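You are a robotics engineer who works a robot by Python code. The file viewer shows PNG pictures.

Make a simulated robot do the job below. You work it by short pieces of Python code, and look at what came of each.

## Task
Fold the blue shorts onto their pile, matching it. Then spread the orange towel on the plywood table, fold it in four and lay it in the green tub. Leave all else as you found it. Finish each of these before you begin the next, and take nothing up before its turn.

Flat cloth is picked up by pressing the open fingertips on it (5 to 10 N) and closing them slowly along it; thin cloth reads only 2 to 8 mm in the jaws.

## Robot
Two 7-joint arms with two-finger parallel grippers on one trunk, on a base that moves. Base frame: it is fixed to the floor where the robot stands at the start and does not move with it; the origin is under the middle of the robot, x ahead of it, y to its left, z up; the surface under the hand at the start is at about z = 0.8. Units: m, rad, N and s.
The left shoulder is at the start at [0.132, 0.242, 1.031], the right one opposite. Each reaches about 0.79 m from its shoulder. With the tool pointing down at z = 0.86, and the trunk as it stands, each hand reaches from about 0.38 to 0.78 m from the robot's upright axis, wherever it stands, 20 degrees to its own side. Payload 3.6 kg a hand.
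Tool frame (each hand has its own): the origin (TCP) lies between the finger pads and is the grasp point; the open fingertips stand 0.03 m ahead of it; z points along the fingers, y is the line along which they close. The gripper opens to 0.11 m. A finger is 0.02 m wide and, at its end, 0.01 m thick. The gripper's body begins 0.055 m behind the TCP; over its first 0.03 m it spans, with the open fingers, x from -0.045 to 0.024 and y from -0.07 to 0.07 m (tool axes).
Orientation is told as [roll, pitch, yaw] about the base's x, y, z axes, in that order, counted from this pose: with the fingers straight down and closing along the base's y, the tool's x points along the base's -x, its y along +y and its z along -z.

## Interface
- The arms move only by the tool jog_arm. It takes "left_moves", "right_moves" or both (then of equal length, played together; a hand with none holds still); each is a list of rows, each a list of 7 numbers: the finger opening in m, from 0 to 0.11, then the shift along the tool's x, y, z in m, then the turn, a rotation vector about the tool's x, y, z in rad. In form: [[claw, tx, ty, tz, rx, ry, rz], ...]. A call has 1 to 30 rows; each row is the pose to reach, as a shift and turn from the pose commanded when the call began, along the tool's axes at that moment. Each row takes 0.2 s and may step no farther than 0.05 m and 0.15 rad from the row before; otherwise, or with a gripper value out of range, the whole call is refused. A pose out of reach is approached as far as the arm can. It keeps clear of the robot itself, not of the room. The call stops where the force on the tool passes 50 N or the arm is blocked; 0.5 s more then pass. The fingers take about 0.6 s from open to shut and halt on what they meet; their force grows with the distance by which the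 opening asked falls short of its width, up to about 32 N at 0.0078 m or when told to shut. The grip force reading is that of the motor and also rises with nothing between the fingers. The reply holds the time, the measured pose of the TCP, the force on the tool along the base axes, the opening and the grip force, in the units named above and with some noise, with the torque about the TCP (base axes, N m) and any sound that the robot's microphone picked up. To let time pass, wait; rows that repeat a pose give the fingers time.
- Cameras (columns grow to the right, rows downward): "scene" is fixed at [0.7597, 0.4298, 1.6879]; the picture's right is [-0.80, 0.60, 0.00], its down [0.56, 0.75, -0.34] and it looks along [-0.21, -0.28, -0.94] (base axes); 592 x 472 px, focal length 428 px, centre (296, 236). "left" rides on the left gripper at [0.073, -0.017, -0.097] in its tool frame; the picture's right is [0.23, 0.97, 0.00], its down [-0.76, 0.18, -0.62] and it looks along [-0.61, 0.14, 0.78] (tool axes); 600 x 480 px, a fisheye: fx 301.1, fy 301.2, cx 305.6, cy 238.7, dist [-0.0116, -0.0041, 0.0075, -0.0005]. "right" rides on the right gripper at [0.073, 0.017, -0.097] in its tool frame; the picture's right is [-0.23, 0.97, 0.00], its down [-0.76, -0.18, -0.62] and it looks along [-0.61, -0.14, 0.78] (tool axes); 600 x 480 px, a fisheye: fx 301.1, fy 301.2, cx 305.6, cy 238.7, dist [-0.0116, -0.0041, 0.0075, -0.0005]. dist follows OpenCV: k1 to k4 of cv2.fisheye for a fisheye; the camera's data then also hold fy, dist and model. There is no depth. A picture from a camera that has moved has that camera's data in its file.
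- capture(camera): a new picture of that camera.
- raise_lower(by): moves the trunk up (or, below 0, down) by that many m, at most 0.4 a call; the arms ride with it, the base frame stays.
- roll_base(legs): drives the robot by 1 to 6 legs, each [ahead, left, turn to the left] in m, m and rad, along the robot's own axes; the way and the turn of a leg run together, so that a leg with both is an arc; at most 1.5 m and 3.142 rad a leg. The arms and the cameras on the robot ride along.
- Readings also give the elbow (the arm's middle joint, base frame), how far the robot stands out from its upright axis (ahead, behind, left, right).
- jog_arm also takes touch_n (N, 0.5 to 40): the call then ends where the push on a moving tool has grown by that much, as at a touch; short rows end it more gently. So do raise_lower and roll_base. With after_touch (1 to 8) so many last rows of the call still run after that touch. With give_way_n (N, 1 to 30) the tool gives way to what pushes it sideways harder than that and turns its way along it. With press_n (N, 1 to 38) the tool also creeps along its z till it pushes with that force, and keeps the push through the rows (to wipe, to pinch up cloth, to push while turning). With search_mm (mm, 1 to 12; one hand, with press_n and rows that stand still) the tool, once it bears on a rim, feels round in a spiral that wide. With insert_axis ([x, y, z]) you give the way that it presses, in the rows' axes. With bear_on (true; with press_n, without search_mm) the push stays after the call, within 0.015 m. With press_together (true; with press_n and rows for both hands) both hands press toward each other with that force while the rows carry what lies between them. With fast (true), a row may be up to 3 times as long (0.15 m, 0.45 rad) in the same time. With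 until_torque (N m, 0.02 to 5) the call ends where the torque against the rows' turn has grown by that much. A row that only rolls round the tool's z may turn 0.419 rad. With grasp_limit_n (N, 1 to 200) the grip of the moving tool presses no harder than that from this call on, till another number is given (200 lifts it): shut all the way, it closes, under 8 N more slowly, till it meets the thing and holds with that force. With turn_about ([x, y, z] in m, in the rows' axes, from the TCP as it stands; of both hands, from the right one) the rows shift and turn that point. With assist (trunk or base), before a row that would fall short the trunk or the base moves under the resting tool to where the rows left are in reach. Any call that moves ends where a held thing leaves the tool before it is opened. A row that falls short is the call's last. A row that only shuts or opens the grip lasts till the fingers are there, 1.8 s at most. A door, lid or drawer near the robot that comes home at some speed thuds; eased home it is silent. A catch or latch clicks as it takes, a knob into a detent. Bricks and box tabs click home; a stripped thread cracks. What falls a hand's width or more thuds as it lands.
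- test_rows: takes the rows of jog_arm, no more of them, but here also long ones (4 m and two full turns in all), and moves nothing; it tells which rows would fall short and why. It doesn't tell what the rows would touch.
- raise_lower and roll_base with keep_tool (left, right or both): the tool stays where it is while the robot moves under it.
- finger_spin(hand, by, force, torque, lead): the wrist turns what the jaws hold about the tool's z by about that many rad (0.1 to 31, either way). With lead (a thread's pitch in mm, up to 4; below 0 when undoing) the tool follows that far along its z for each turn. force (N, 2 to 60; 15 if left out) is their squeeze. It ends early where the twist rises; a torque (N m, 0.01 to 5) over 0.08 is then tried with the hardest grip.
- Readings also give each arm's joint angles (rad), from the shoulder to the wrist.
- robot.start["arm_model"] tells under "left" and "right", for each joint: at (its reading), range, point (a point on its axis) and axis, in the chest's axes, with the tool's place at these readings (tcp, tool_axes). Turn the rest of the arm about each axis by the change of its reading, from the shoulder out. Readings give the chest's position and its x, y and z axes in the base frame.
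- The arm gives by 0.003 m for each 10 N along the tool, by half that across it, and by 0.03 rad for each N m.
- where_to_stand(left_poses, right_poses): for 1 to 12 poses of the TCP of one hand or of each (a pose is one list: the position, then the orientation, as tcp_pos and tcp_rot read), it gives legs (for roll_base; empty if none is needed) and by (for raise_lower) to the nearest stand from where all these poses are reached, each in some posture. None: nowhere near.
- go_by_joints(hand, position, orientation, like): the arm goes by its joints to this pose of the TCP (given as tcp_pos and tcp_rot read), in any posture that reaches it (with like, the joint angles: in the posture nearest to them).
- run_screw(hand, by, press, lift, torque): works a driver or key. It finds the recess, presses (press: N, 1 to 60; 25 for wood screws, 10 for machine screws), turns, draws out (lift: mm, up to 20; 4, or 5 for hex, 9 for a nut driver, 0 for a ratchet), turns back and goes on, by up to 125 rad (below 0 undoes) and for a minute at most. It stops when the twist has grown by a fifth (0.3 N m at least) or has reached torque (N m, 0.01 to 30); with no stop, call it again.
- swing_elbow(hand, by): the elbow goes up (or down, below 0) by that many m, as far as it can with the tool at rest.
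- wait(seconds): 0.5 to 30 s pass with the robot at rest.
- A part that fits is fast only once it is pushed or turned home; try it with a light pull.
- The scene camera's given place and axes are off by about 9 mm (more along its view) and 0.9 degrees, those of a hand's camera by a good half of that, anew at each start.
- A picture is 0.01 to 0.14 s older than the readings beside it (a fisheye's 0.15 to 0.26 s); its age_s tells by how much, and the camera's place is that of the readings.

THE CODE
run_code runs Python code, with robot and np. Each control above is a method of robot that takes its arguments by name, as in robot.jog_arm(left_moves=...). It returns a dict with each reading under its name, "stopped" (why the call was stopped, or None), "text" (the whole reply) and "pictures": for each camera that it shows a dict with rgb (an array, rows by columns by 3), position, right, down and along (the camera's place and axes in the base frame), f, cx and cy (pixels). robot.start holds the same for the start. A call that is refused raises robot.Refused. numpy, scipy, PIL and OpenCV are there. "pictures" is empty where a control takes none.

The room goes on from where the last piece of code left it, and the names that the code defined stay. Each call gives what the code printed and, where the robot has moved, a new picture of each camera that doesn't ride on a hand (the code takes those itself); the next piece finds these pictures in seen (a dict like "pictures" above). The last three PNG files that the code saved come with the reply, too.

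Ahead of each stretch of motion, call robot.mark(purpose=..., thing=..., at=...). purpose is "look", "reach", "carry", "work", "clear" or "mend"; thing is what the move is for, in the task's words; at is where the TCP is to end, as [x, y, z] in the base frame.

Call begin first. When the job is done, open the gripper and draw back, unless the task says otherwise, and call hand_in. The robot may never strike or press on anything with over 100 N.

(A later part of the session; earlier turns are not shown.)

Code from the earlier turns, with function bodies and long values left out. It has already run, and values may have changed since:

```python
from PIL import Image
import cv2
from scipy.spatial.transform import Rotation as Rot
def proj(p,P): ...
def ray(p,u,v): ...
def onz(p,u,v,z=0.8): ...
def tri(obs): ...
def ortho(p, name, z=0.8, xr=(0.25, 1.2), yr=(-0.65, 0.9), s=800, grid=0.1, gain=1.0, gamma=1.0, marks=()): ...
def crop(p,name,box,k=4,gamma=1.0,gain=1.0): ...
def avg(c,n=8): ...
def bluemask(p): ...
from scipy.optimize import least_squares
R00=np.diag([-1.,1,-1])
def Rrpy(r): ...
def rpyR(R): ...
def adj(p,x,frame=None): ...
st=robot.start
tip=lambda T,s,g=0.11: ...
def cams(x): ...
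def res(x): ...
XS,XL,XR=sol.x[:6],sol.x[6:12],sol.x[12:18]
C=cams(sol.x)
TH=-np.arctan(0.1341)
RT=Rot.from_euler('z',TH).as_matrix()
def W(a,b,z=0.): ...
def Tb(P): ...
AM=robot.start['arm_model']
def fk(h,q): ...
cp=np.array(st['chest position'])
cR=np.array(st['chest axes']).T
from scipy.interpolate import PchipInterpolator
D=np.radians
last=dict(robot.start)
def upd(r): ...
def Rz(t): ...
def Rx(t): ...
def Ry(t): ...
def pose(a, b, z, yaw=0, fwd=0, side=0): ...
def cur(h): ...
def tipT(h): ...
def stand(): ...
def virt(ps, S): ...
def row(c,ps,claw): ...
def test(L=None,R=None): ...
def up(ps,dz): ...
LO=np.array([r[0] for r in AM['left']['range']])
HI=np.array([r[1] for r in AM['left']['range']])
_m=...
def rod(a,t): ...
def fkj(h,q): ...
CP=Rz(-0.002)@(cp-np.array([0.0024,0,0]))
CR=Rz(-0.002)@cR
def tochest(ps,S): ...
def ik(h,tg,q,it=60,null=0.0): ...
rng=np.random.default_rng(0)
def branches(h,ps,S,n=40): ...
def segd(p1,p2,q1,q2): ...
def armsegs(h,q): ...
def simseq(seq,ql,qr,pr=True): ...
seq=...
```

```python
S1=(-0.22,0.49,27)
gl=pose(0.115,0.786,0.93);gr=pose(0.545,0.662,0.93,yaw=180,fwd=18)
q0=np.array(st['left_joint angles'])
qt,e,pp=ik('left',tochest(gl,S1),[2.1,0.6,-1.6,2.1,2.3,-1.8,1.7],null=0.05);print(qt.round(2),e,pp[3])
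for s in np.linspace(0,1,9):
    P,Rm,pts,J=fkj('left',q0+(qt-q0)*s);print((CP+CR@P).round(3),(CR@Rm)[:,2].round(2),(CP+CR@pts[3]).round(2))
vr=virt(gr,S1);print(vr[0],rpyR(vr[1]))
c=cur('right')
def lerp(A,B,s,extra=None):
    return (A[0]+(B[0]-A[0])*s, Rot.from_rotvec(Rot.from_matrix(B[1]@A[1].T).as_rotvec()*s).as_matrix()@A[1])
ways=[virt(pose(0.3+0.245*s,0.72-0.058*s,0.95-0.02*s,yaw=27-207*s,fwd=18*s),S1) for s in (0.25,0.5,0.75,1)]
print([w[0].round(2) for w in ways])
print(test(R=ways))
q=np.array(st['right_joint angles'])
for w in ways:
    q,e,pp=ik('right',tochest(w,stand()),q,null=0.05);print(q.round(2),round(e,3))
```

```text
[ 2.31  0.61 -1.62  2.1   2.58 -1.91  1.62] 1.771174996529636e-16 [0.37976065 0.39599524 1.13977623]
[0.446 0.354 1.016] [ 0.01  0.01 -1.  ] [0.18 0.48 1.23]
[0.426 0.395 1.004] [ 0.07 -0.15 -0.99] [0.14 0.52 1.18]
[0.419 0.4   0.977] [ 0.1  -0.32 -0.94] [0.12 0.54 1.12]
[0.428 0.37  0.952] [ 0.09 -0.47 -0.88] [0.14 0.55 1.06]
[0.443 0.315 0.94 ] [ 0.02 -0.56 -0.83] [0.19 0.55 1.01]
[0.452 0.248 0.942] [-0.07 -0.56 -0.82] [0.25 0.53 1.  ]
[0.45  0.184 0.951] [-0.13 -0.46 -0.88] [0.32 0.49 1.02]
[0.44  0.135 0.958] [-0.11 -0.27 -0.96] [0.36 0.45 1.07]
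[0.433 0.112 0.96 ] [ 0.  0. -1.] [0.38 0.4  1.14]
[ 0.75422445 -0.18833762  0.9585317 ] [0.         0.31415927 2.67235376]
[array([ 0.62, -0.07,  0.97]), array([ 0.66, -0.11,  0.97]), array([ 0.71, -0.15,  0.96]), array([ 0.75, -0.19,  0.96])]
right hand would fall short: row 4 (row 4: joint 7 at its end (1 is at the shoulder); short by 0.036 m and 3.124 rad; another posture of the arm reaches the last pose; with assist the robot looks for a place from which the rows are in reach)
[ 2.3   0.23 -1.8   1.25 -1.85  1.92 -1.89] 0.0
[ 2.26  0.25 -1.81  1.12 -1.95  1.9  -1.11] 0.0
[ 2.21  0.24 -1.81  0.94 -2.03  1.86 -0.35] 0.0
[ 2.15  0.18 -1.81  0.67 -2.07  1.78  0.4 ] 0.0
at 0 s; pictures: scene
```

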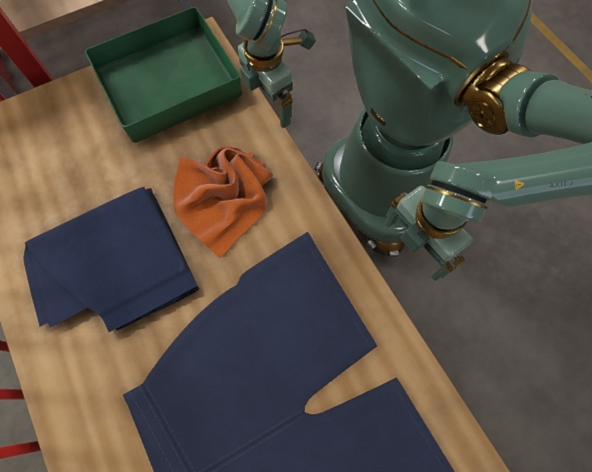

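```python
def poseY(a,b,z,rot,fwd=0,side=0,yaw=0):
    # like pose(), the whole thing then turned by rot (deg) about the vertical
    Rm=RT@Rz(D(rot))@Rx(D(side))@Ry(-D(fwd))@Rz(D(yaw))@R00
    return (W(a,b,z)-0.03*Rm[:,2],Rm)
S2=(-0.22,0.09,25);S3=(-0.22,-0.09,22);S4=(-0.22,-0.18,22);Sm=(-0.22,0.29,27)
seq=[('grasp1',S1,pose(0.115,0.786,0.805),pose(0.545,0.662,0.805,fwd=18)),
('up',S1,pose(0.12,0.63,1.02),pose(0.54,0.6,0.92,fwd=20)),
('mid',Sm,pose(0.12,0.43,1.02,side=10),pose(0.54,0.40,0.92,fwd=22,side=25)),
('mid',S2,pose(0.12,0.43,1.02,side=10),pose(0.54,0.40,0.92,fwd=22,side=25)),
('end',S2,pose(0.115,0.235,0.815,side=25),pose(0.545,0.352,0.815,fwd=20,side=40)),
('pre2',S2,poseY(0.25,0.4,0.9,-45,fwd=10),poseY(0.4,0.25,0.9,-45,fwd=10)),
('grasp2',S2,poseY(0.295,0.47,0.81,-90,fwd=15),poseY(0.295,0.255,0.81,-90,fwd=15)),
('lift',S2,poseY(0.3,0.47,0.95,-90,fwd=15,side=20),poseY(0.3,0.255,0.95,-90,fwd=15,side=20)),
('lift',S2,poseY(0.32,0.45,1.07,-75,fwd=20,side=35),poseY(0.376,0.242,1.07,-75,fwd=20,side=35)),
('turn',S2,poseY(0.35,0.42,1.08,-45,fwd=20,side=40),poseY(0.502,0.268,1.08,-45,fwd=25,side=45)),
('turn',S2,poseY(0.388,0.35,1.08,0,fwd=25,side=40),poseY(0.605,0.35,1.08,0,fwd=32,side=55)),
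('lay',S3,poseY(0.388,0.17,1.08,0,fwd=25,side=40),poseY(0.605,0.17,1.08,0,fwd=32,side=55)),
('lay',S3,poseY(0.388,0.11,0.96,0,fwd=25,side=30),poseY(0.605,0.11,0.96,0,fwd=32,side=45)),
('lay',S4,poseY(0.388,0.02,0.96,0,fwd=25,side=30),poseY(0.605,0.02,0.96,0,fwd=32,side=45)),
('lay',S4,poseY(0.388,-0.06,0.85,0,fwd=25,side=20),poseY(0.605,-0.06,0.85,0,fwd=30,side=35)),
]
simseq(seq,qt,[1.96,0.13,-1.9,0.63,-1.93,1.53,-2.64]);
```

```text
grasp1   (-0.22, 0.49, 27) L [ 1.99  0.62 -1.7   2.18  2.14 -1.76  1.63] 0.0 R [ 1.99  0.22 -1.92  0.79 -1.98  1.48 -2.5 ] 0.0 d 0.36
up       (-0.22, 0.49, 27) L [ 2.47  0.14 -1.43  1.81  2.84 -2.    1.92] 0.0 R [ 2.25  0.44 -1.94  1.11 -1.99  1.64 -2.53] 0.0 d 0.29
mid      (-0.22, 0.29, 27) L [ 2.58  0.04 -1.52  1.76  2.86 -2.08  1.95] 0.015 R [ 2.13  0.76 -1.72  1.42 -1.94  1.27 -2.24] 0.0 d 0.31
mid      (-0.22, 0.09, 25) L [ 2.63  0.62 -1.75  1.95  2.85 -2.15  1.59] 0.0 R [ 2.02 -0.2  -1.66  0.14 -1.79  1.31 -2.65] 0.003 d 0.29
end      (-0.22, 0.09, 25) L [ 2.28 -0.2  -1.87  1.93  2.43 -1.86  2.16] 0.0 R [ 1.76 -0.4  -1.63  0.03 -1.73  1.75 -3.  ] 0.269 d 0.04
pre2     (-0.22, 0.09, 25) L [ 1.96  0.52 -1.4   1.7   2.3  -1.95  0.61] 0.0 R [-1.15 -0.4  -1.83  0.03 -2.12  0.25 -3.  ] 1.319 d 0.43
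grasp2   (-0.22, 0.09, 25) L [ 1.68  0.43 -1.21  1.22  2.24 -2.06 -0.55] 0.0 R [ 1.11 -0.4   0.34  1.84 -0.06  2.86 -3.  ] 0.374 d 0.37
lift     (-0.22, 0.09, 25) L [ 1.84  0.59 -1.1   1.51  2.21 -1.93 -0.51] 0.0 R [ 1.27 -0.4   0.12  1.79 -0.18  2.86 -3.  ] 0.336 d 0.33
lift     (-0.22, 0.09, 25) L [ 2.01  0.58 -1.05  1.6   2.05 -1.8  -0.27] 0.0 R [ 1.55 -0.4   0.11  1.63  0.41  2.84 -3.  ] 0.211 d 0.29
turn     (-0.22, 0.09, 25) L [ 2.21  0.4  -1.32  1.61  1.82 -1.88  0.45] 0.0 R [ 1.66 -0.04 -0.41  1.41  2.14  2.51 -2.44] 0.0 d 0.18
turn     (-0.22, 0.09, 25) L [ 2.4  -0.19 -1.63  0.98  2.04 -2.21  1.23] 0.0 R [ 1.85 -0.25  0.5   0.73  2.67  1.49 -2.9 ] 0.0 d 0.13
lay      (-0.22, -0.09, 22) L [ 2.42 -0.09 -1.67  1.09  2.09 -2.23  1.3 ] 0.0 R [ 1.96 -0.3   0.71  0.54  2.56  1.34 -2.9 ] 0.0 d 0.13
lay      (-0.22, -0.09, 22) L [ 2.22 -0.12 -1.67  1.22  1.97 -2.06  1.5 ] 0.0 R [ 1.54 -0.19  0.22  0.97  2.78  1.6  -2.99] 0.0 d 0.12
lay      (-0.22, -0.18, 22) L [ 2.21 -0.12 -1.66  1.22  1.97 -2.07  1.5 ] 0.0 R [ 1.54 -0.19  0.21  0.97  2.79  1.6  -2.99] 0.0 d 0.12
lay      (-0.22, -0.18, 22) L [ 1.96 -0.25 -1.64  1.17  1.74 -1.91  1.59] 0.0 R [ 1.3   0.01  0.04  1.13  2.86  1.66 -3.  ] 0.021 d 0.12
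at 0 s; pictures: none, as the robot has not moved
```

```python
def ikr(h,tg,q0):
    # nearest posture with the best joint margins
    q0=np.array(q0,float)
    def f(q):
        P,Rm,pts,J=fkj(h,q);u=(q-(LO+HI)/2)/((HI-LO)/2);u[3]=min(u[3],0)*0.5
        return np.r_[(tg[0]-P)*300,Rot.from_matrix(tg[1]@Rm.T).as_rotvec()*60,0.6*u**6,0.05*(q-q0)]
    q0=np.clip(q0,LO+1e-3,HI-1e-3);q0[3]=max(q0[3],0.5)
    s=least_squares(f,q0,bounds=(LO,HI),max_nfev=60);return s.x,np.linalg.norm(s.fun[:6])/300
def simseq(seq,ql,qr):
    for nm,S,l,r_ in seq:
        ql,el=ikr('left',tochest(l,S),ql);qr,er=ikr('right',tochest(r_,S),qr)
        d=min(segd(*a,*b) for a in armsegs('left',ql) for b in armsegs('right',qr))
        print(f'{nm:7s}',S,'L',ql.round(2),round(el,3),'R',qr.round(2),round(er,3),'d',round(d,2))
S2=(-0.22,0.11,25)
seq=[('grasp1',S1,pose(0.115,0.786,0.805),pose(0.545,0.662,0.805,fwd=18)),
('up',S1,pose(0.12,0.64,1.0,fwd=15),pose(0.54,0.6,0.91,fwd=22)),
('mid',Sm,pose(0.12,0.44,1.0,fwd=15),pose(0.54,0.40,0.91,fwd=22)),
('mid',Sm,pose(0.12,0.34,0.96,fwd=10,side=5),pose(0.54,0.385,0.88,fwd=22,side=35)),
('mid',S2,pose(0.12,0.34,0.96,fwd=10,side=5),pose(0.54,0.385,0.88,fwd=22,side=35)),
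('end',S2,pose(0.115,0.235,0.815,side=25),pose(0.545,0.352,0.815,fwd=20,side=40)),
('pre2',S2,poseY(0.25,0.4,0.9,-45,fwd=10),poseY(0.4,0.25,0.9,-45,fwd=10)),
('grasp2',S2,poseY(0.295,0.47,0.81,-90,fwd=15),poseY(0.295,0.255,0.81,-90,fwd=15)),
('lift',S2,poseY(0.3,0.47,0.95,-90,fwd=15,side=20),poseY(0.3,0.255,0.95,-90,fwd=15,side=20)),
('lift',S2,poseY(0.32,0.45,1.07,-75,fwd=20,side=35),poseY(0.376,0.242,1.07,-75,fwd=20,side=35)),
('turn',S2,poseY(0.35,0.42,1.08,-45,fwd=20,side=40),poseY(0.502,0.268,1.08,-45,fwd=25,side=45)),
('turn',S2,poseY(0.388,0.37,1.08,0,fwd=25,side=40),poseY(0.605,0.37,1.08,0,fwd=32,side=55)),
('lay',S3,poseY(0.388,0.17,1.08,0,fwd=25,side=40),poseY(0.605,0.17,1.08,0,fwd=32,side=55)),
('lay',S3,poseY(0.388,0.11,0.96,0,fwd=25,side=30),poseY(0.605,0.11,0.96,0,fwd=32,side=45)),
('lay',S4,poseY(0.388,0.02,0.96,0,fwd=25,side=30),poseY(0.605,0.02,0.96,0,fwd=32,side=45)),
('lay',S4,poseY(0.388,-0.06,0.85,0,fwd=25,side=20),poseY(0.605,-0.06,0.85,0,fwd=30,side=35)),
]
simseq(seq,qt,[1.96,0.13,-1.9,0.63,-1.93,1.53,-2.64]);
```

```text
grasp1  (-0.22, 0.49, 27) L [ 1.98  0.62 -1.69  2.18  2.15 -1.77  1.64] 0.0 R [ 1.98  0.22 -1.91  0.79 -1.99  1.49 -2.5 ] 0.0 d 0.36
up      (-0.22, 0.49, 27) L [ 2.44  0.23 -1.38  2.08  2.52 -1.85  2.03] 0.0 R [ 2.24  0.47 -1.93  1.17 -2.04  1.61 -2.47] 0.0 d 0.3
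mid     (-0.22, 0.29, 27) L [ 2.43  0.23 -1.38  2.08  2.52 -1.86  2.03] 0.0 R [ 2.24  0.47 -1.93  1.17 -2.04  1.61 -2.47] 0.0 d 0.3
mid     (-0.22, 0.29, 27) L [ 2.45 -0.17 -1.44  1.85  2.53 -1.86  2.15] 0.0 R [ 1.99  0.91 -1.67  1.53 -1.89  1.   -2.15] 0.0 d 0.22
mid     (-0.22, 0.11, 25) L [ 2.43  0.46 -1.56  2.19  2.51 -1.85  1.87] 0.0 R [ 1.97  0.27 -1.68  0.94 -1.84  0.98 -2.13] 0.0 d 0.33
end     (-0.22, 0.11, 25) L [ 2.17 -0.23 -1.79  1.88  2.46 -2.04  2.29] 0.0 R [ 1.83  0.41 -1.66  1.06 -1.8   0.79 -2.12] 0.0 d 0.18
pre2    (-0.22, 0.11, 25) L [ 1.99  0.48 -1.43  1.71  2.3  -1.9   0.64] 0.0 R [ 2.24  0.33 -1.85  1.34 -1.99  1.95 -1.6 ] 0.0 d 0.21
grasp2  (-0.22, 0.11, 25) L [ 1.68  0.42 -1.24  1.26  2.23 -2.03 -0.51] 0.0 R [ 2.09  0.25 -1.87  1.54 -1.97  1.95 -0.53] 0.0 d 0.21
lift    (-0.22, 0.11, 25) L [ 1.85  0.57 -1.13  1.55  2.2  -1.9  -0.47] 0.0 R [ 2.45  0.2  -1.87  1.66 -2.03  2.11 -0.48] 0.0 d 0.21
lift    (-0.22, 0.11, 25) L [ 2.02  0.55 -1.07  1.62  2.04 -1.79 -0.21] 0.0 R [ 2.64  0.26 -1.87  1.57 -2.27  2.18 -0.92] 0.0 d 0.2
turn    (-0.22, 0.11, 25) L [ 2.23  0.36 -1.34  1.62  1.83 -1.88  0.5 ] 0.0 R [ 2.51  0.43 -1.88  1.48 -2.31  1.57 -1.13] 0.0 d 0.18
turn    (-0.22, 0.11, 25) L [ 2.4  -0.19 -1.63  0.98  2.04 -2.21  1.23] 0.0 R [ 2.14  0.28 -1.51  0.73 -1.72  0.9  -2.19] 0.0 d 0.16
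lay     (-0.22, -0.09, 22) L [ 2.42 -0.09 -1.68  1.09  2.09 -2.22  1.29] 0.0 R [ 2.14  0.13 -1.49  0.54 -1.64  0.91 -2.32] 0.0 d 0.16
lay     (-0.22, -0.09, 22) L [ 2.21 -0.12 -1.66  1.22  1.96 -2.08  1.5 ] 0.0 R [ 2.03  0.39 -1.64  0.97 -1.81  0.83 -2.1 ] 0.0 d 0.17
lay     (-0.22, -0.18, 22) L [ 2.21 -0.12 -1.66  1.22  1.96 -2.08  1.5 ] 0.0 R [ 2.03  0.39 -1.64  0.97 -1.81  0.83 -2.1 ] 0.0 d 0.17
lay     (-0.22, -0.18, 22) L [ 1.92 -0.25 -1.59  1.17  1.71 -1.97  1.59] 0.0 R [ 1.92  0.56 -1.72  1.12 -1.88  0.81 -2.16] 0.0 d 0.17
at 0 s; pictures: none, as the robot has not moved
```

```python
from scipy.interpolate import CubicSpline
def plan(L=None,R=None,cl=None,cr=None,v=0.035,w=0.12,nmin=2,ease=True):
    hs=[(h,ws,c) for h,ws,c in (('left',L,cl),('right',R,cr)) if ws]
    K=len(hs[0][1]);Y={};cost=np.zeros(K)
    for h,ws,c in hs:
        c0=cur(h);g0=GAP[h]
        cs=[g0]*K if c is None else (list(c) if np.ndim(c) else None)
        y=[np.r_[g0,np.zeros(6)]]+[np.array(row(c0,p,0 if cs is None else cs[i])) for i,p in enumerate(ws)]
        Y[h]=(np.array(y),cs is None,c)
        pr=[c0]+list(ws)
        for i in range(K):
            cost[i]=max(cost[i],np.linalg.norm(pr[i+1][0]-pr[i][0])/v,np.linalg.norm(y[i+1][4:]-y[i][4:])/w,0.2)
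    t=np.r_[0,np.cumsum(cost)]
    n=max(nmin,int(np.ceil(t[-1]+(1.5 if ease else 0))))
    while True:
        k=np.arange(n)+0.5
        sp=np.minimum(1,np.minimum(k,n-k)/2+0.15) if ease else np.ones(n)
        s=np.cumsum(sp)/sp.sum()*t[-1];out={};ok=True
        for h,(y,lin,c) in Y.items():
            y=y.copy()
            if lin: y[:,0]=y[0,0]+(c-y[0,0])*np.minimum(1,t/t[-1]*1.0)
            rows=PchipInterpolator(t,y)(s);rows[:,0]=np.clip(rows[:,0],0,0.11)
            d=np.diff(np.vstack([y[0],rows]),axis=0)
            if np.linalg.norm(d[:,1:4],axis=1).max()>0.049 or np.linalg.norm(d[:,4:],axis=1).max()>0.147: ok=False
            # no opening steps under 3 mm
            g=y[0,0]
            for i in range(n):
                if abs(rows[i,0]-g)<0.0035: rows[i,0]=g
                else:
                    if abs(y[-1,0]-rows[i,0])<0.0035: rows[i,0]=y[-1,0]
                    g=rows[i,0]
            out[h+'_moves']=rows.tolist()
        if ok: return out
        n+=1
GAP={'left':0.11,'right':0.11}
def show(r=None):
    if r is not None and r.get('stopped'): print('STOPPED:',r['stopped'])
    for h in('left','right'):
        print(h,'tip',tipT(h).round(4),'rot',np.round(np.degrees(rpyR(RT.T@cur(h)[1])),1),'gap',last[h+'_finger_gap'],'gf',last[h+'_gripper_force'],'F',last[h+'_ft_force'],'q',np.round(last[h+'_joint angles'],2))
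    print('stand',stand().round(3),'chest',last['chest position'],'t',last['clock'])
def jog(kw,**o):
    r=upd(robot.jog_arm(**kw,**o))
    for h in('left','right'):
        if h+'_moves' in kw: GAP[h]=kw[h+'_moves'][-1][0]
    extra=[l for l in r['text'].split('\n') if not any(l.startswith(k) for k in ('left_','right_','clock','trunk travel','robot x','stands out','chest '))]
    if extra: print('|'.join(extra))
    return r
def mv(L=None,R=None,cl=None,cr=None,v=0.035,w=0.12,nmin=2,ease=True,chk=True,**o):
    kw=plan(L,R,cl,cr,v,w,nmin,ease)
    n=len(list(kw.values())[0]);assert n<=30,n
    if chk:
        tx=robot.test_rows(**kw)['text']
        if 'every row is in reach' not in tx: raise RuntimeError(tx)
    return jog(kw,**o)
def leg(S):
    x,y,t=last['robot x, y, heading'];th=TH+D(S[2])-t
    d=(Rz(-t)@(W(S[0],S[1])-np.array([x,y,0])))[:2]
    if abs(th)>1e-6:
        V=np.array([[np.sin(th),-(1-np.cos(th))],[1-np.cos(th),np.sin(th)]])/th;d=np.linalg.solve(V,d)
    return [float(d[0]),float(d[1]),float(th)]
def roll(S,**o):
    r=upd(robot.roll_base(legs=[leg(S)],**o))
    extra=[l for l in r['text'].split('\n') if not any(l.startswith(k) for k in ('left_','right_','clock','trunk travel','robot x','stands out','chest '))]
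    if extra: print('|'.join(extra))
    return r
def cam(c,n=3):
    p=avg(c,n)
    if c=='scene': return adj(p,XS)
    return adj(p,XL if c=='left' else XR,cur(c)[1])
def big(p,name,k=2,gamma=0.75,marks=()):
    a=np.clip(255*((p['rgb']/255.)**gamma),0,255).astype(np.uint8)
    a=cv2.resize(a,None,fx=k,fy=k,interpolation=cv2.INTER_CUBIC)
    for m in marks:
        u,v=proj(p,m)*k;cv2.drawMarker(a,(int(u),int(v)),(255,0,255),cv2.MARKER_CROSS,12,1)
    Image.fromarray(a).save(name)
def orthoT(p,name,z=0.805,ar=(-0.05,0.8),br=(-0.45,1.05),s=800,grid=0.1,gamma=0.7,marks=()):
    q=dict(p);q['position']=Tb(p['position'])
    for k in('right','down','along'): q[k]=RT.T@p[k]
    return ortho(q,name,z,ar,br,s,grid,1.0,gamma,marks)
gl=pose(0.115,0.786,0.93);gr=pose(0.545,0.662,0.93,fwd=18)
robot.mark(purpose='reach',thing='blue shorts',at=list(map(float,pose(0.545,0.662,0.805,fwd=18)[0])))
r=mv(R=[virt(gr,S1)],cr=0.05,v=0.045);show(r)
vl=virt(gl,S1)
robot.mark(purpose='reach',thing='blue shorts',at=list(map(float,pose(0.115,0.786,0.805)[0])))
r=upd(robot.go_by_joints(hand='left',position=list(map(float,vl[0])),orientation=list(map(float,rpyR(vl[1]))),like=list(map(float,qt))));print(r['text'][:100]);show(r)
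print(leg(S1))
```

```text
right joints allow a turn about the tool's z of: [5.934, -0.175]
left tip [-0.0138  0.3561  0.9847] rot [ 0.3 -0.5  7.7] gap 0.11 gf 0.1 F [0.0, 0.1, -0.1] q [ 0.2   2.26  0.3   1.99  2.76 -1.69  1.03]
right tip [ 0.3704 -0.1452  0.9304] rot [ -0.3 -18.1 -18.9] gap 0.0499 gf 0.0 F [0.3, 0.0, -0.1] q [ 2.2   0.17 -1.94  0.68 -1.92  1.72 -2.72]
stand [-0.408 -0.055  7.752] chest [0.1135, 0.0001, 1.0368] t 2.8
clock: 7.1
left_tcp_pos: [0.4351, 0.1124, 0.9595]
left_tcp_rot: [-0.004, -0.002, -0.466]
left_ft_for
left tip [0.0058 0.114  0.9295] rot [ -0.2  -0.1 -19.1] gap 0.11 gf 0.1 F [-0.1, -0.3, -0.6] q [ 2.31  0.61 -1.62  2.1   2.57 -1.9   1.62]
right tip [ 0.3708 -0.145   0.9306] rot [ -0.3 -18.1 -18.9] gap 0.0499 gf 0.0 F [0.1, 0.0, 0.0] q [ 2.19  0.16 -1.94  0.67 -1.92  1.72 -2.73]
stand [-0.408 -0.055  7.752] chest [0.1129, -0.0002, 1.0374] t 7.1
[0.34385620746062623, 0.46587193013616296, 0.33593416642391105]
at 7 s; pictures: scene
```

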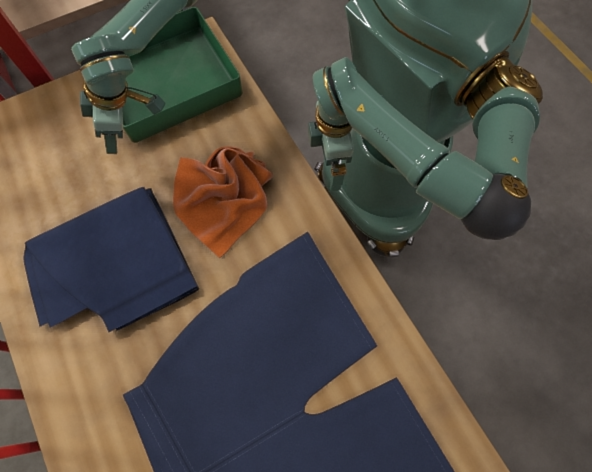

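```python
R1=cam('right',8);L1=cam('left',8)
big(R1,'r.png',gamma=0.6);big(L1,'l.png',gamma=0.6)
orthoT(C['S'],'o_s.png',z=0.831,ar=(0.3,0.75),br=(-0.15,0.3),s=2200,grid=0.05,gamma=0.6)
```

```text
at 7 s; pictures: r.png, l.png, o_s.png
```

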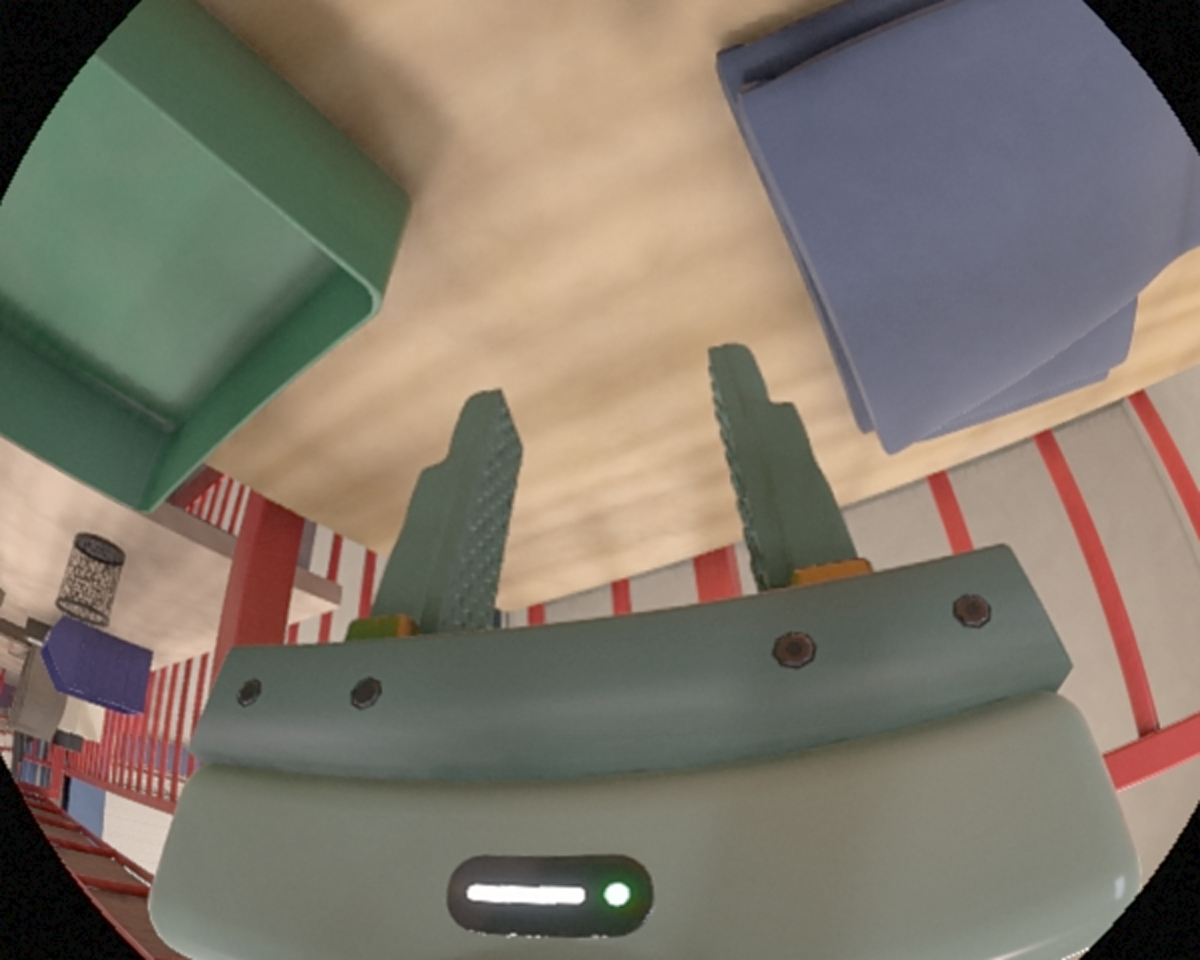

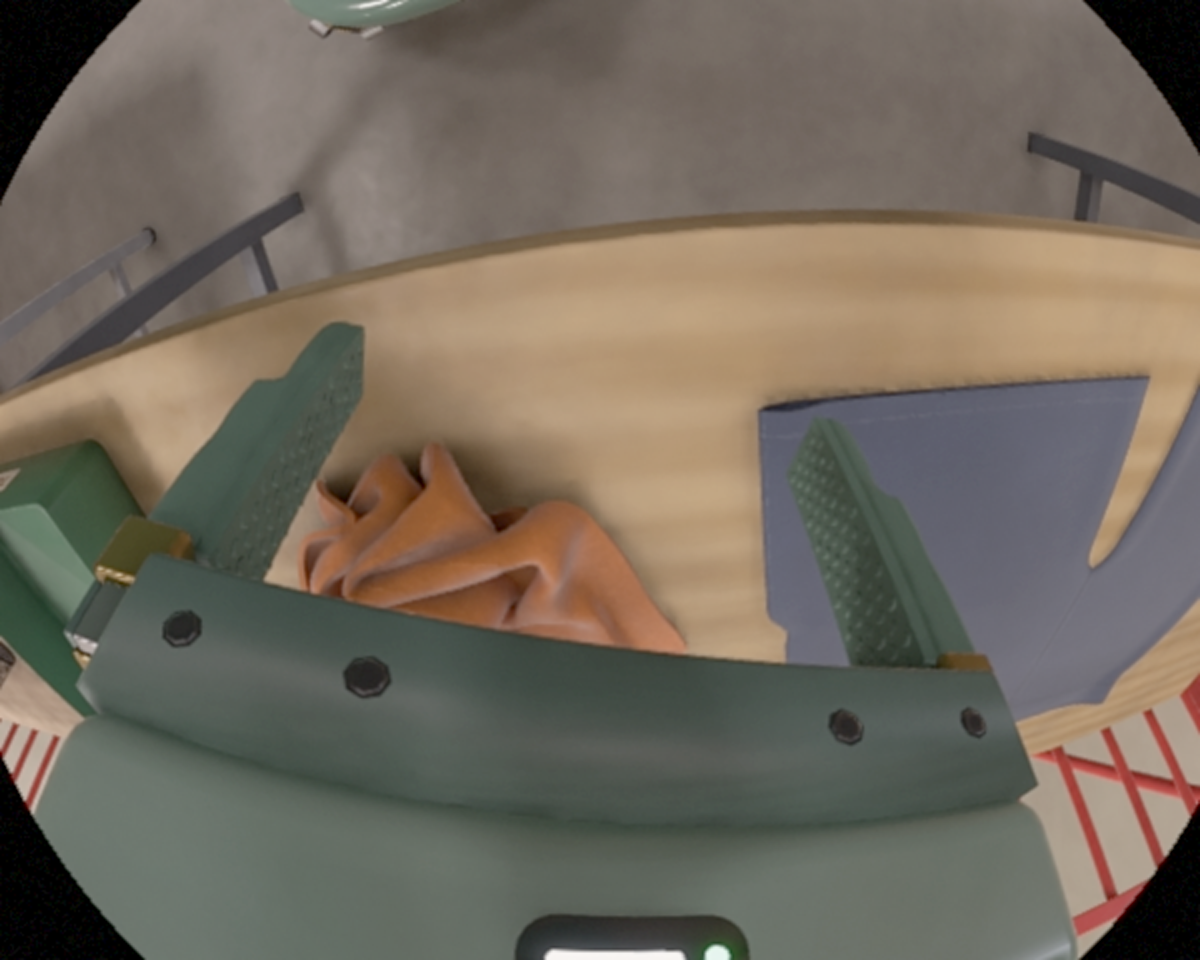

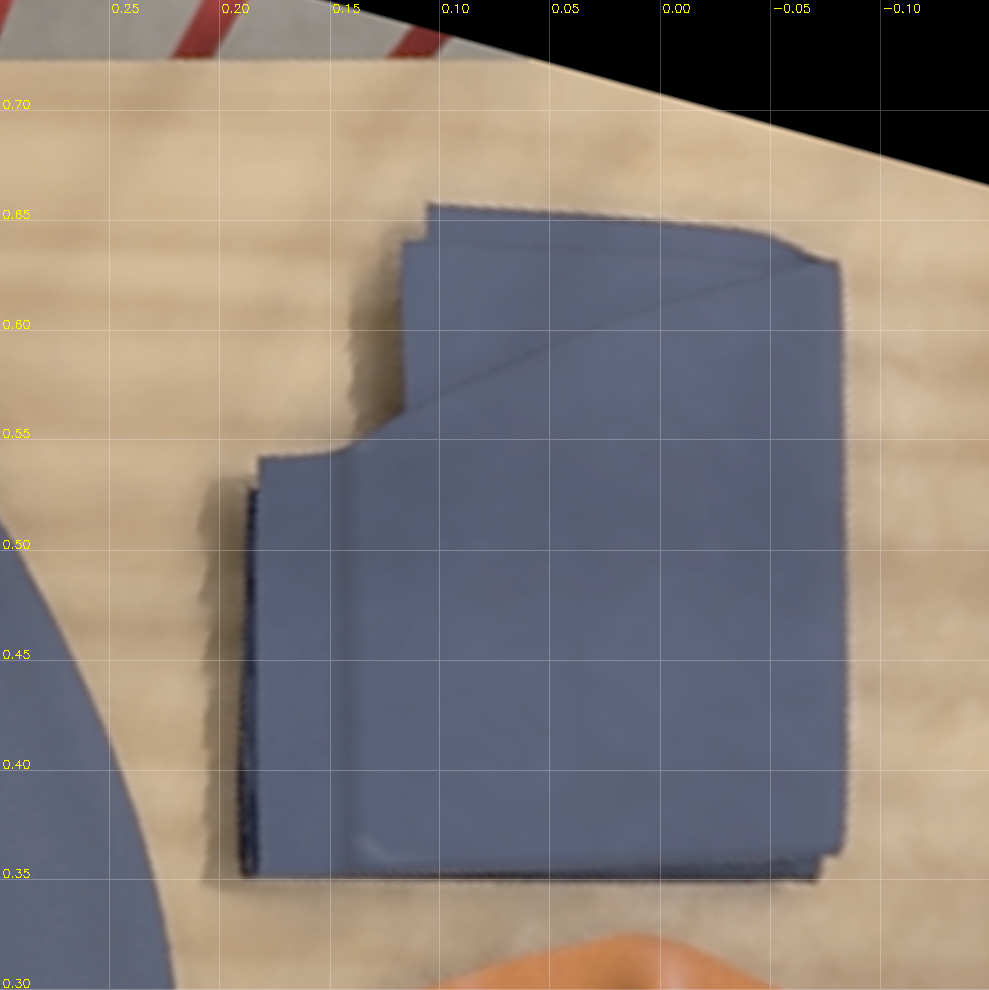

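```python
for o in ([(C['S'],143.8,187.2),(R1,371,46)],[(C['S'],25.8,242.8),(R1,445,226.5)],[(C['S'],50.3,327),(R1,563,181)],[(C['S'],150.8,188.7),(R1,358.5,26)]):
    X,e=tri(o);print(Tb(X).round(3),e)
print(Tb(onz(L1,380.5,205.5,0.806)),Tb(onz(L1,574,188.5,0.806)),Tb(onz(L1,552,351,0.806)))
robot.mark(purpose='reach',thing='blue shorts',at=list(map(float,pose(0.115,0.786,0.805)[0])))
r=roll(S1);show(r)
R2=cam('right',6);L2=cam('left',6)
big(R2,'r.png',gamma=0.6,marks=[W(0.567,0.694,0.806)]);big(L2,'l.png',gamma=0.6,marks=[W(0.093,0.819,0.806)])
```

```text
[ 0.361 -0.079  0.831] [array([0.3, 0. ]), array([0. , 0.9])]
[ 0.63  -0.079  0.826] [array([0.8, 0.6]), array([-0.6,  1.3])]
[0.641 0.116 0.822] [array([1. , 0.3]), array([-0.4,  1.3])]
[ 0.35  -0.079  0.814] [array([0.4, 0. ]), array([0.1, 1.1])]
[0.09195771 0.18499606 0.806     ] [0.08153384 0.45268929 0.806     ] [0.55748616 0.6975912  0.806     ]
left tip [0.1187 0.7877 0.9296] rot [-0.2 -0.1 -0.3] gap 0.11 gf 0.0 F [0.2, -0.6, -0.9] q [ 2.31  0.61 -1.62  2.1   2.57 -1.9   1.62]
right tip [0.5477 0.6603 0.9303] rot [ -0.3 -18.1  -0.2] gap 0.0499 gf 0.1 F [0.3, 0.3, -0.1] q [ 2.19  0.16 -1.94  0.67 -1.92  1.72 -2.73]
stand [-0.221  0.494 26.603] chest [0.368, 0.5544, 1.0373] t 13.8
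at 14 s; pictures: scene, r.png, l.png
```

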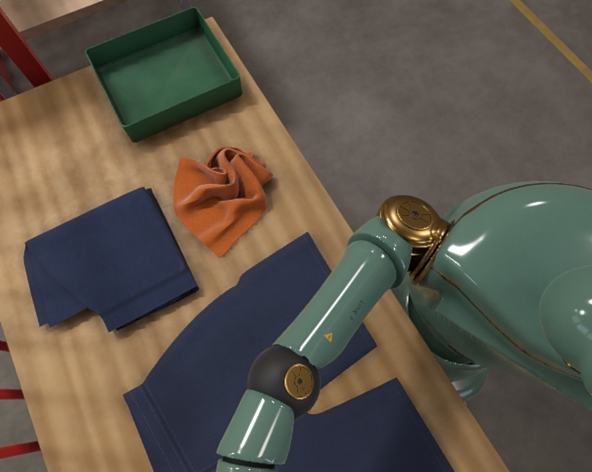

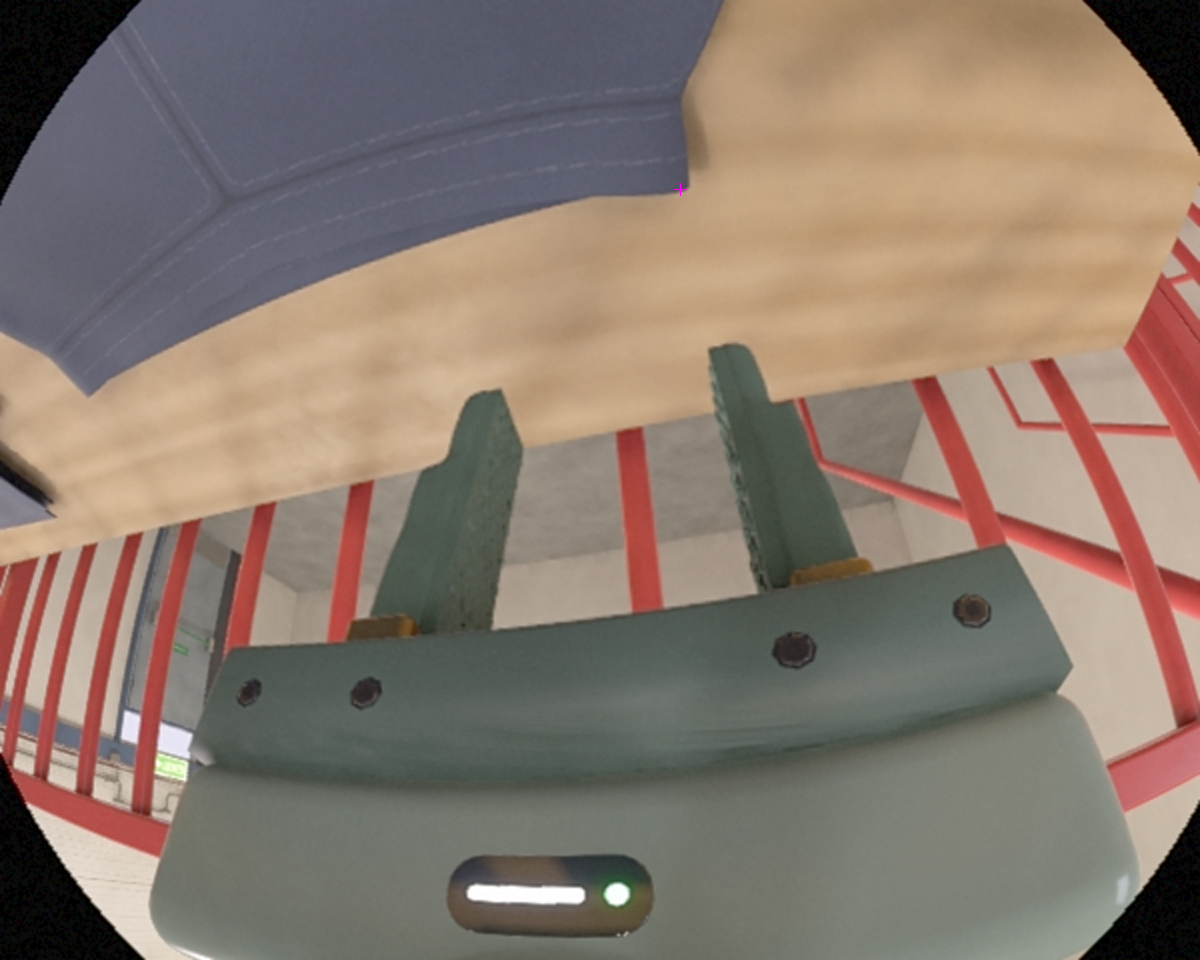

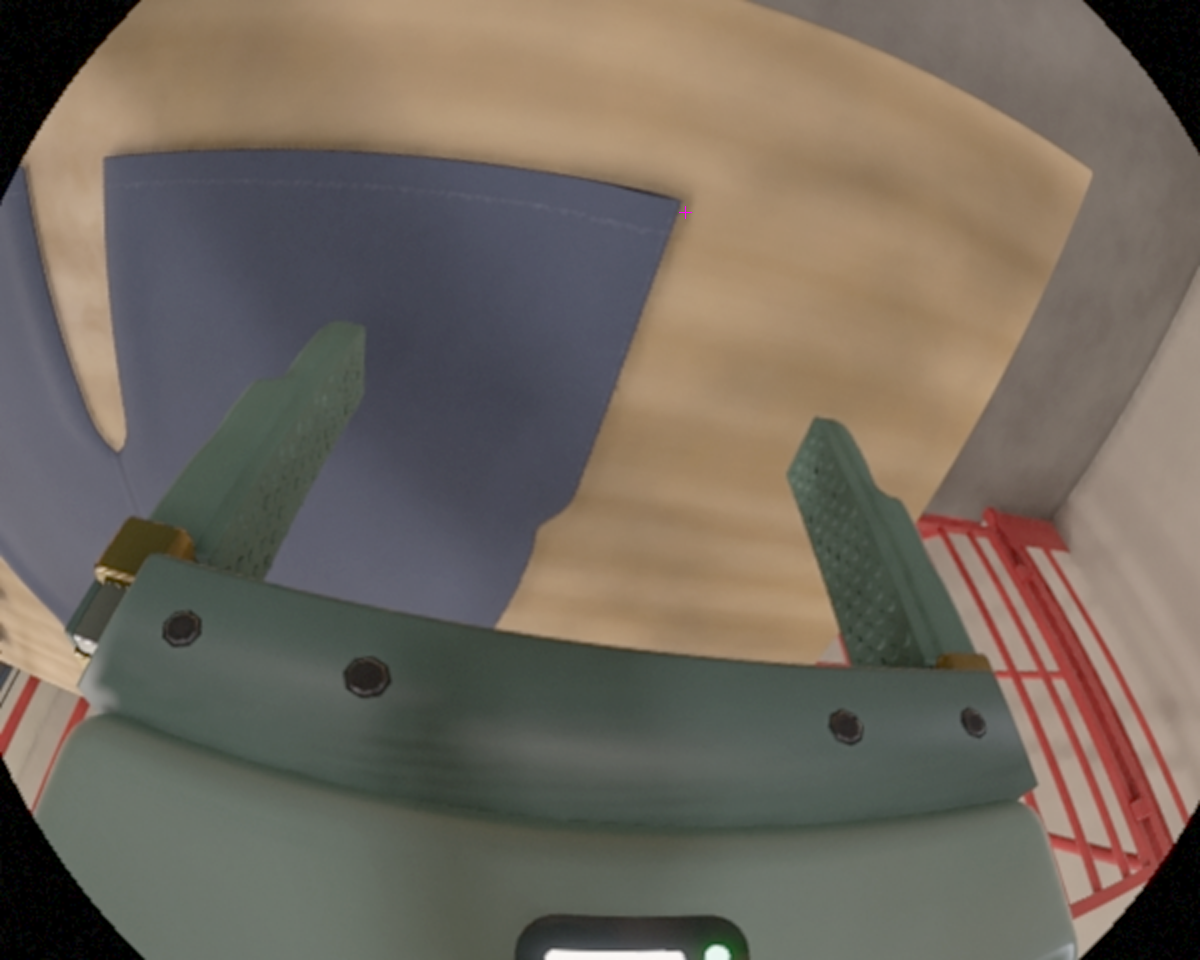

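```python
print('hemLo',Tb(onz(L2,341.5,100.5,0.806)),'hemLi',Tb(onz(L2,52,79,0.806)),'crotch',Tb(onz(L2,59.5,226,0.806)),'kink',Tb(onz(L2,288,249,0.806)))
for z in (0.806,0.815): print('waistL',Tb(onz(R2,344,96,z)),Tb(onz(R2,341,48,z)),'waistR',Tb(onz(R2,44.5,198,z)),'mid',Tb(onz(R2,140,147,z)))
X,e=tri([(R2,344,96),(L1,552,351),(C['R'],591.5,328.7)]);print(Tb(X),e)
r=mv(L=[pose(0.112,0.783,0.83)],R=[pose(0.540,0.659,0.83,fwd=18)],cl=0.042,cr=0.042,v=0.03);show(r)
R3=cam('right',4);L3=cam('left',4)
big(R3,'r.png',gamma=0.6,marks=[W(0.540,0.659+s*0.021,0.806) for s in (1,-1)]);big(L3,'l.png',gamma=0.6,marks=[W(0.112,0.783+s*0.021,0.806) for s in (1,-1)])
```

```text
hemLo [0.08822631 0.81681334 0.806     ] hemLi [0.09351517 0.53117431 0.806     ] crotch [0.28429726 0.50051822 0.806     ] kink [0.25179437 0.80492939 0.806     ]
waistL [0.56891779 0.69704111 0.806     ] [0.52442594 0.70148338 0.806     ] waistR [0.56641405 0.31023595 0.806     ] mid [0.56054637 0.49980228 0.806     ]
waistL [0.56359401 0.69634091 0.815     ] [0.52088755 0.70060492 0.815     ] waistR [0.56119074 0.32505768 0.815     ] mid [0.55555852 0.50701699 0.815     ]
[0.56998034 0.69875919 0.80414129] [array([ 1.9, -0.4]), array([-2.2,  1.9]), array([ 1.5, -1.7])]
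left joints allow a turn about the tool's z of: [5.411, -2.094]|right joints allow a turn about the tool's z of: [5.76, -0.524]
left tip [0.1119 0.7827 0.8298] rot [-0.2 -0.1 -0.1] gap 0.0418 gf 0.1 F [0.2, -0.2, -0.5] q [ 2.08  0.62 -1.7   2.21  2.22 -1.75  1.65]
right tip [0.5395 0.659  0.8295] rot [ -0.3 -18.   -0. ] gap 0.0418 gf 0.1 F [0.1, 0.2, -0.2] q [ 2.05  0.25 -1.94  0.87 -1.96  1.52 -2.48]
stand [-0.221  0.494 26.603] chest [0.3677, 0.5544, 1.0373] t 15.1
at 15 s; pictures: scene, r.png, l.png
```

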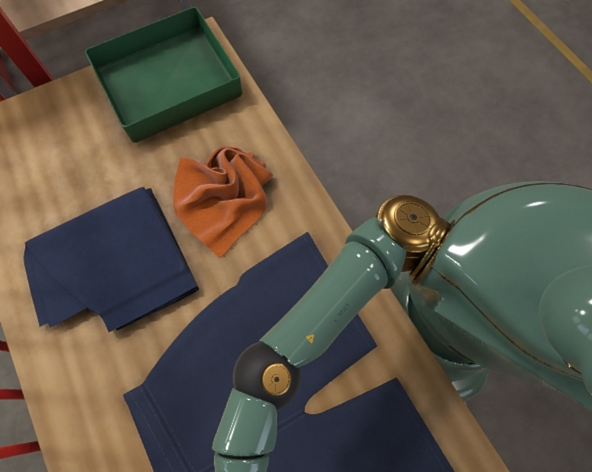

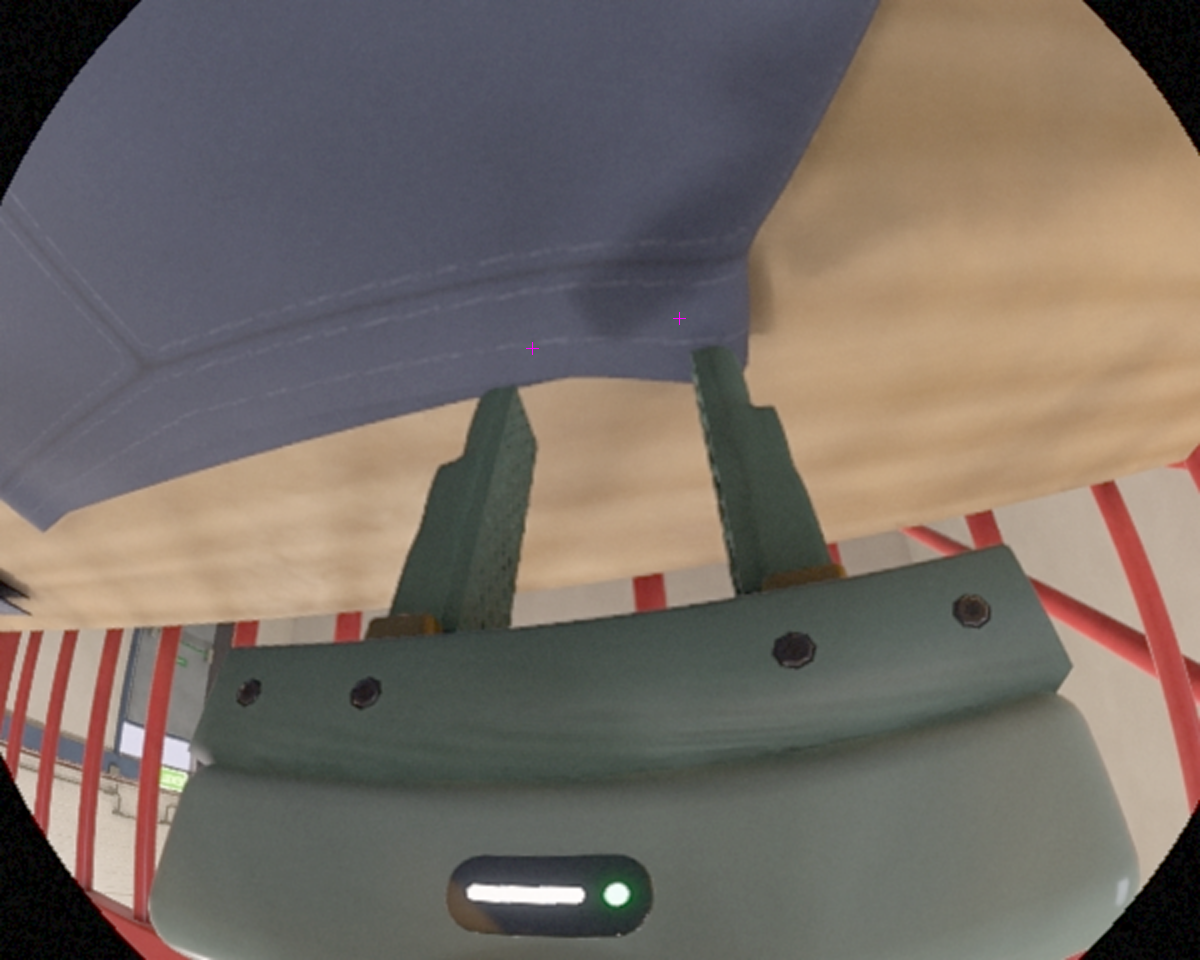

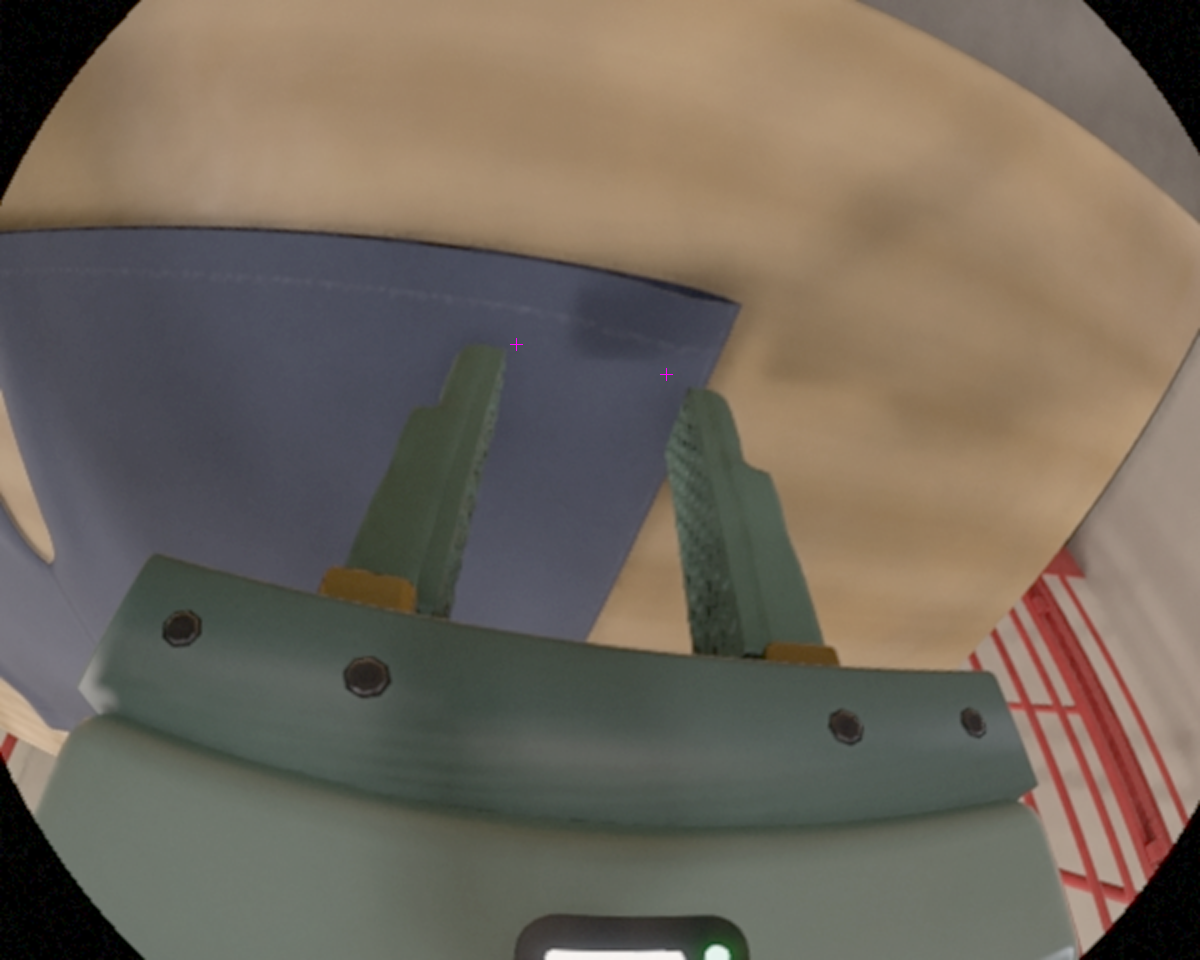

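```python
for o in ([(L2,341.5,100.5),(L3,370.5,152)],[(R2,344,96),(R3,374,189)],[(R2,341,48),(R3,374.5,125)],[(R2,112.5,100),(R3,72.5,182)]):
    X,e=tri(o);print(Tb(X).round(4),e)
r=mv(L=[pose(0.112,0.783,0.813)],R=[pose(0.541,0.663,0.816,fwd=18)],v=0.02)
show(r)
robot.mark(purpose='reach',thing='blue shorts',at=list(map(float,pose(0.112,0.783,0.804)[0])))
z=[[0.042,0,0,0,0,0,0]]*6
r=jog(dict(left_moves=z,right_moves=z),press_n=7,bear_on=True);show(r)
R4=cam('right',2);L4=cam('left',2)
big(R4,'r.png',gamma=0.6);big(L4,'l.png',gamma=0.6)
```

```text
[0.0881 0.8178 0.8036] [array([ 0.8, -0.4]), array([-1.3,  0.6])]
[0.5678 0.6972 0.8078] [array([ 0.3, -0.1]), array([-0.4,  0.1])]
[0.5282 0.7025 0.7963] [array([ 0.1, -0. ]), array([-0.,  0.])]
[0.5069 0.4942 0.7912] [array([0.3, 0.1]), array([-0.4, -0.2])]
left joints allow a turn about the tool's z of: [5.236, -2.094]|right joints allow a turn about the tool's z of: [5.76, -0.524]
left tip [0.1116 0.7836 0.8135] rot [-0.2 -0.1 -0.1] gap 0.0418 gf 0.2 F [0.1, -0.4, -0.7] q [ 2.04  0.62 -1.72  2.21  2.16 -1.74  1.65]
right tip [0.5417 0.6634 0.8171] rot [  0.1 -18.2   0.2] gap 0.0418 gf 0.0 F [0.0, 0.2, 0.1] q [ 2.02  0.23 -1.93  0.85 -1.97  1.49 -2.48]
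stand [-0.221  0.494 26.603] chest [0.3676, 0.5546, 1.0373] t 16.0
left joints allow a turn about the tool's z of: [5.236, -1.92]|right joints allow a turn about the tool's z of: [5.76, -0.524]
left tip [0.1114 0.7831 0.8044] rot [-0.2 -0.3  0. ] gap 0.0418 gf 0.0 F [0.9, 1.6, 6.6] q [ 2.01  0.61 -1.73  2.21  2.13 -1.72  1.65]
right tip [0.5452 0.6635 0.8032] rot [  0.1 -18.2   0.2] gap 0.0422 gf 0.1 F [-1.0, 0.0, 3.8] q [ 1.99  0.22 -1.93  0.81 -1.96  1.46 -2.49]
stand [-0.221  0.494 26.603] chest [0.3668, 0.5543, 1.0376] t 17.5
at 17 s; pictures: scene, r.png, l.png
```

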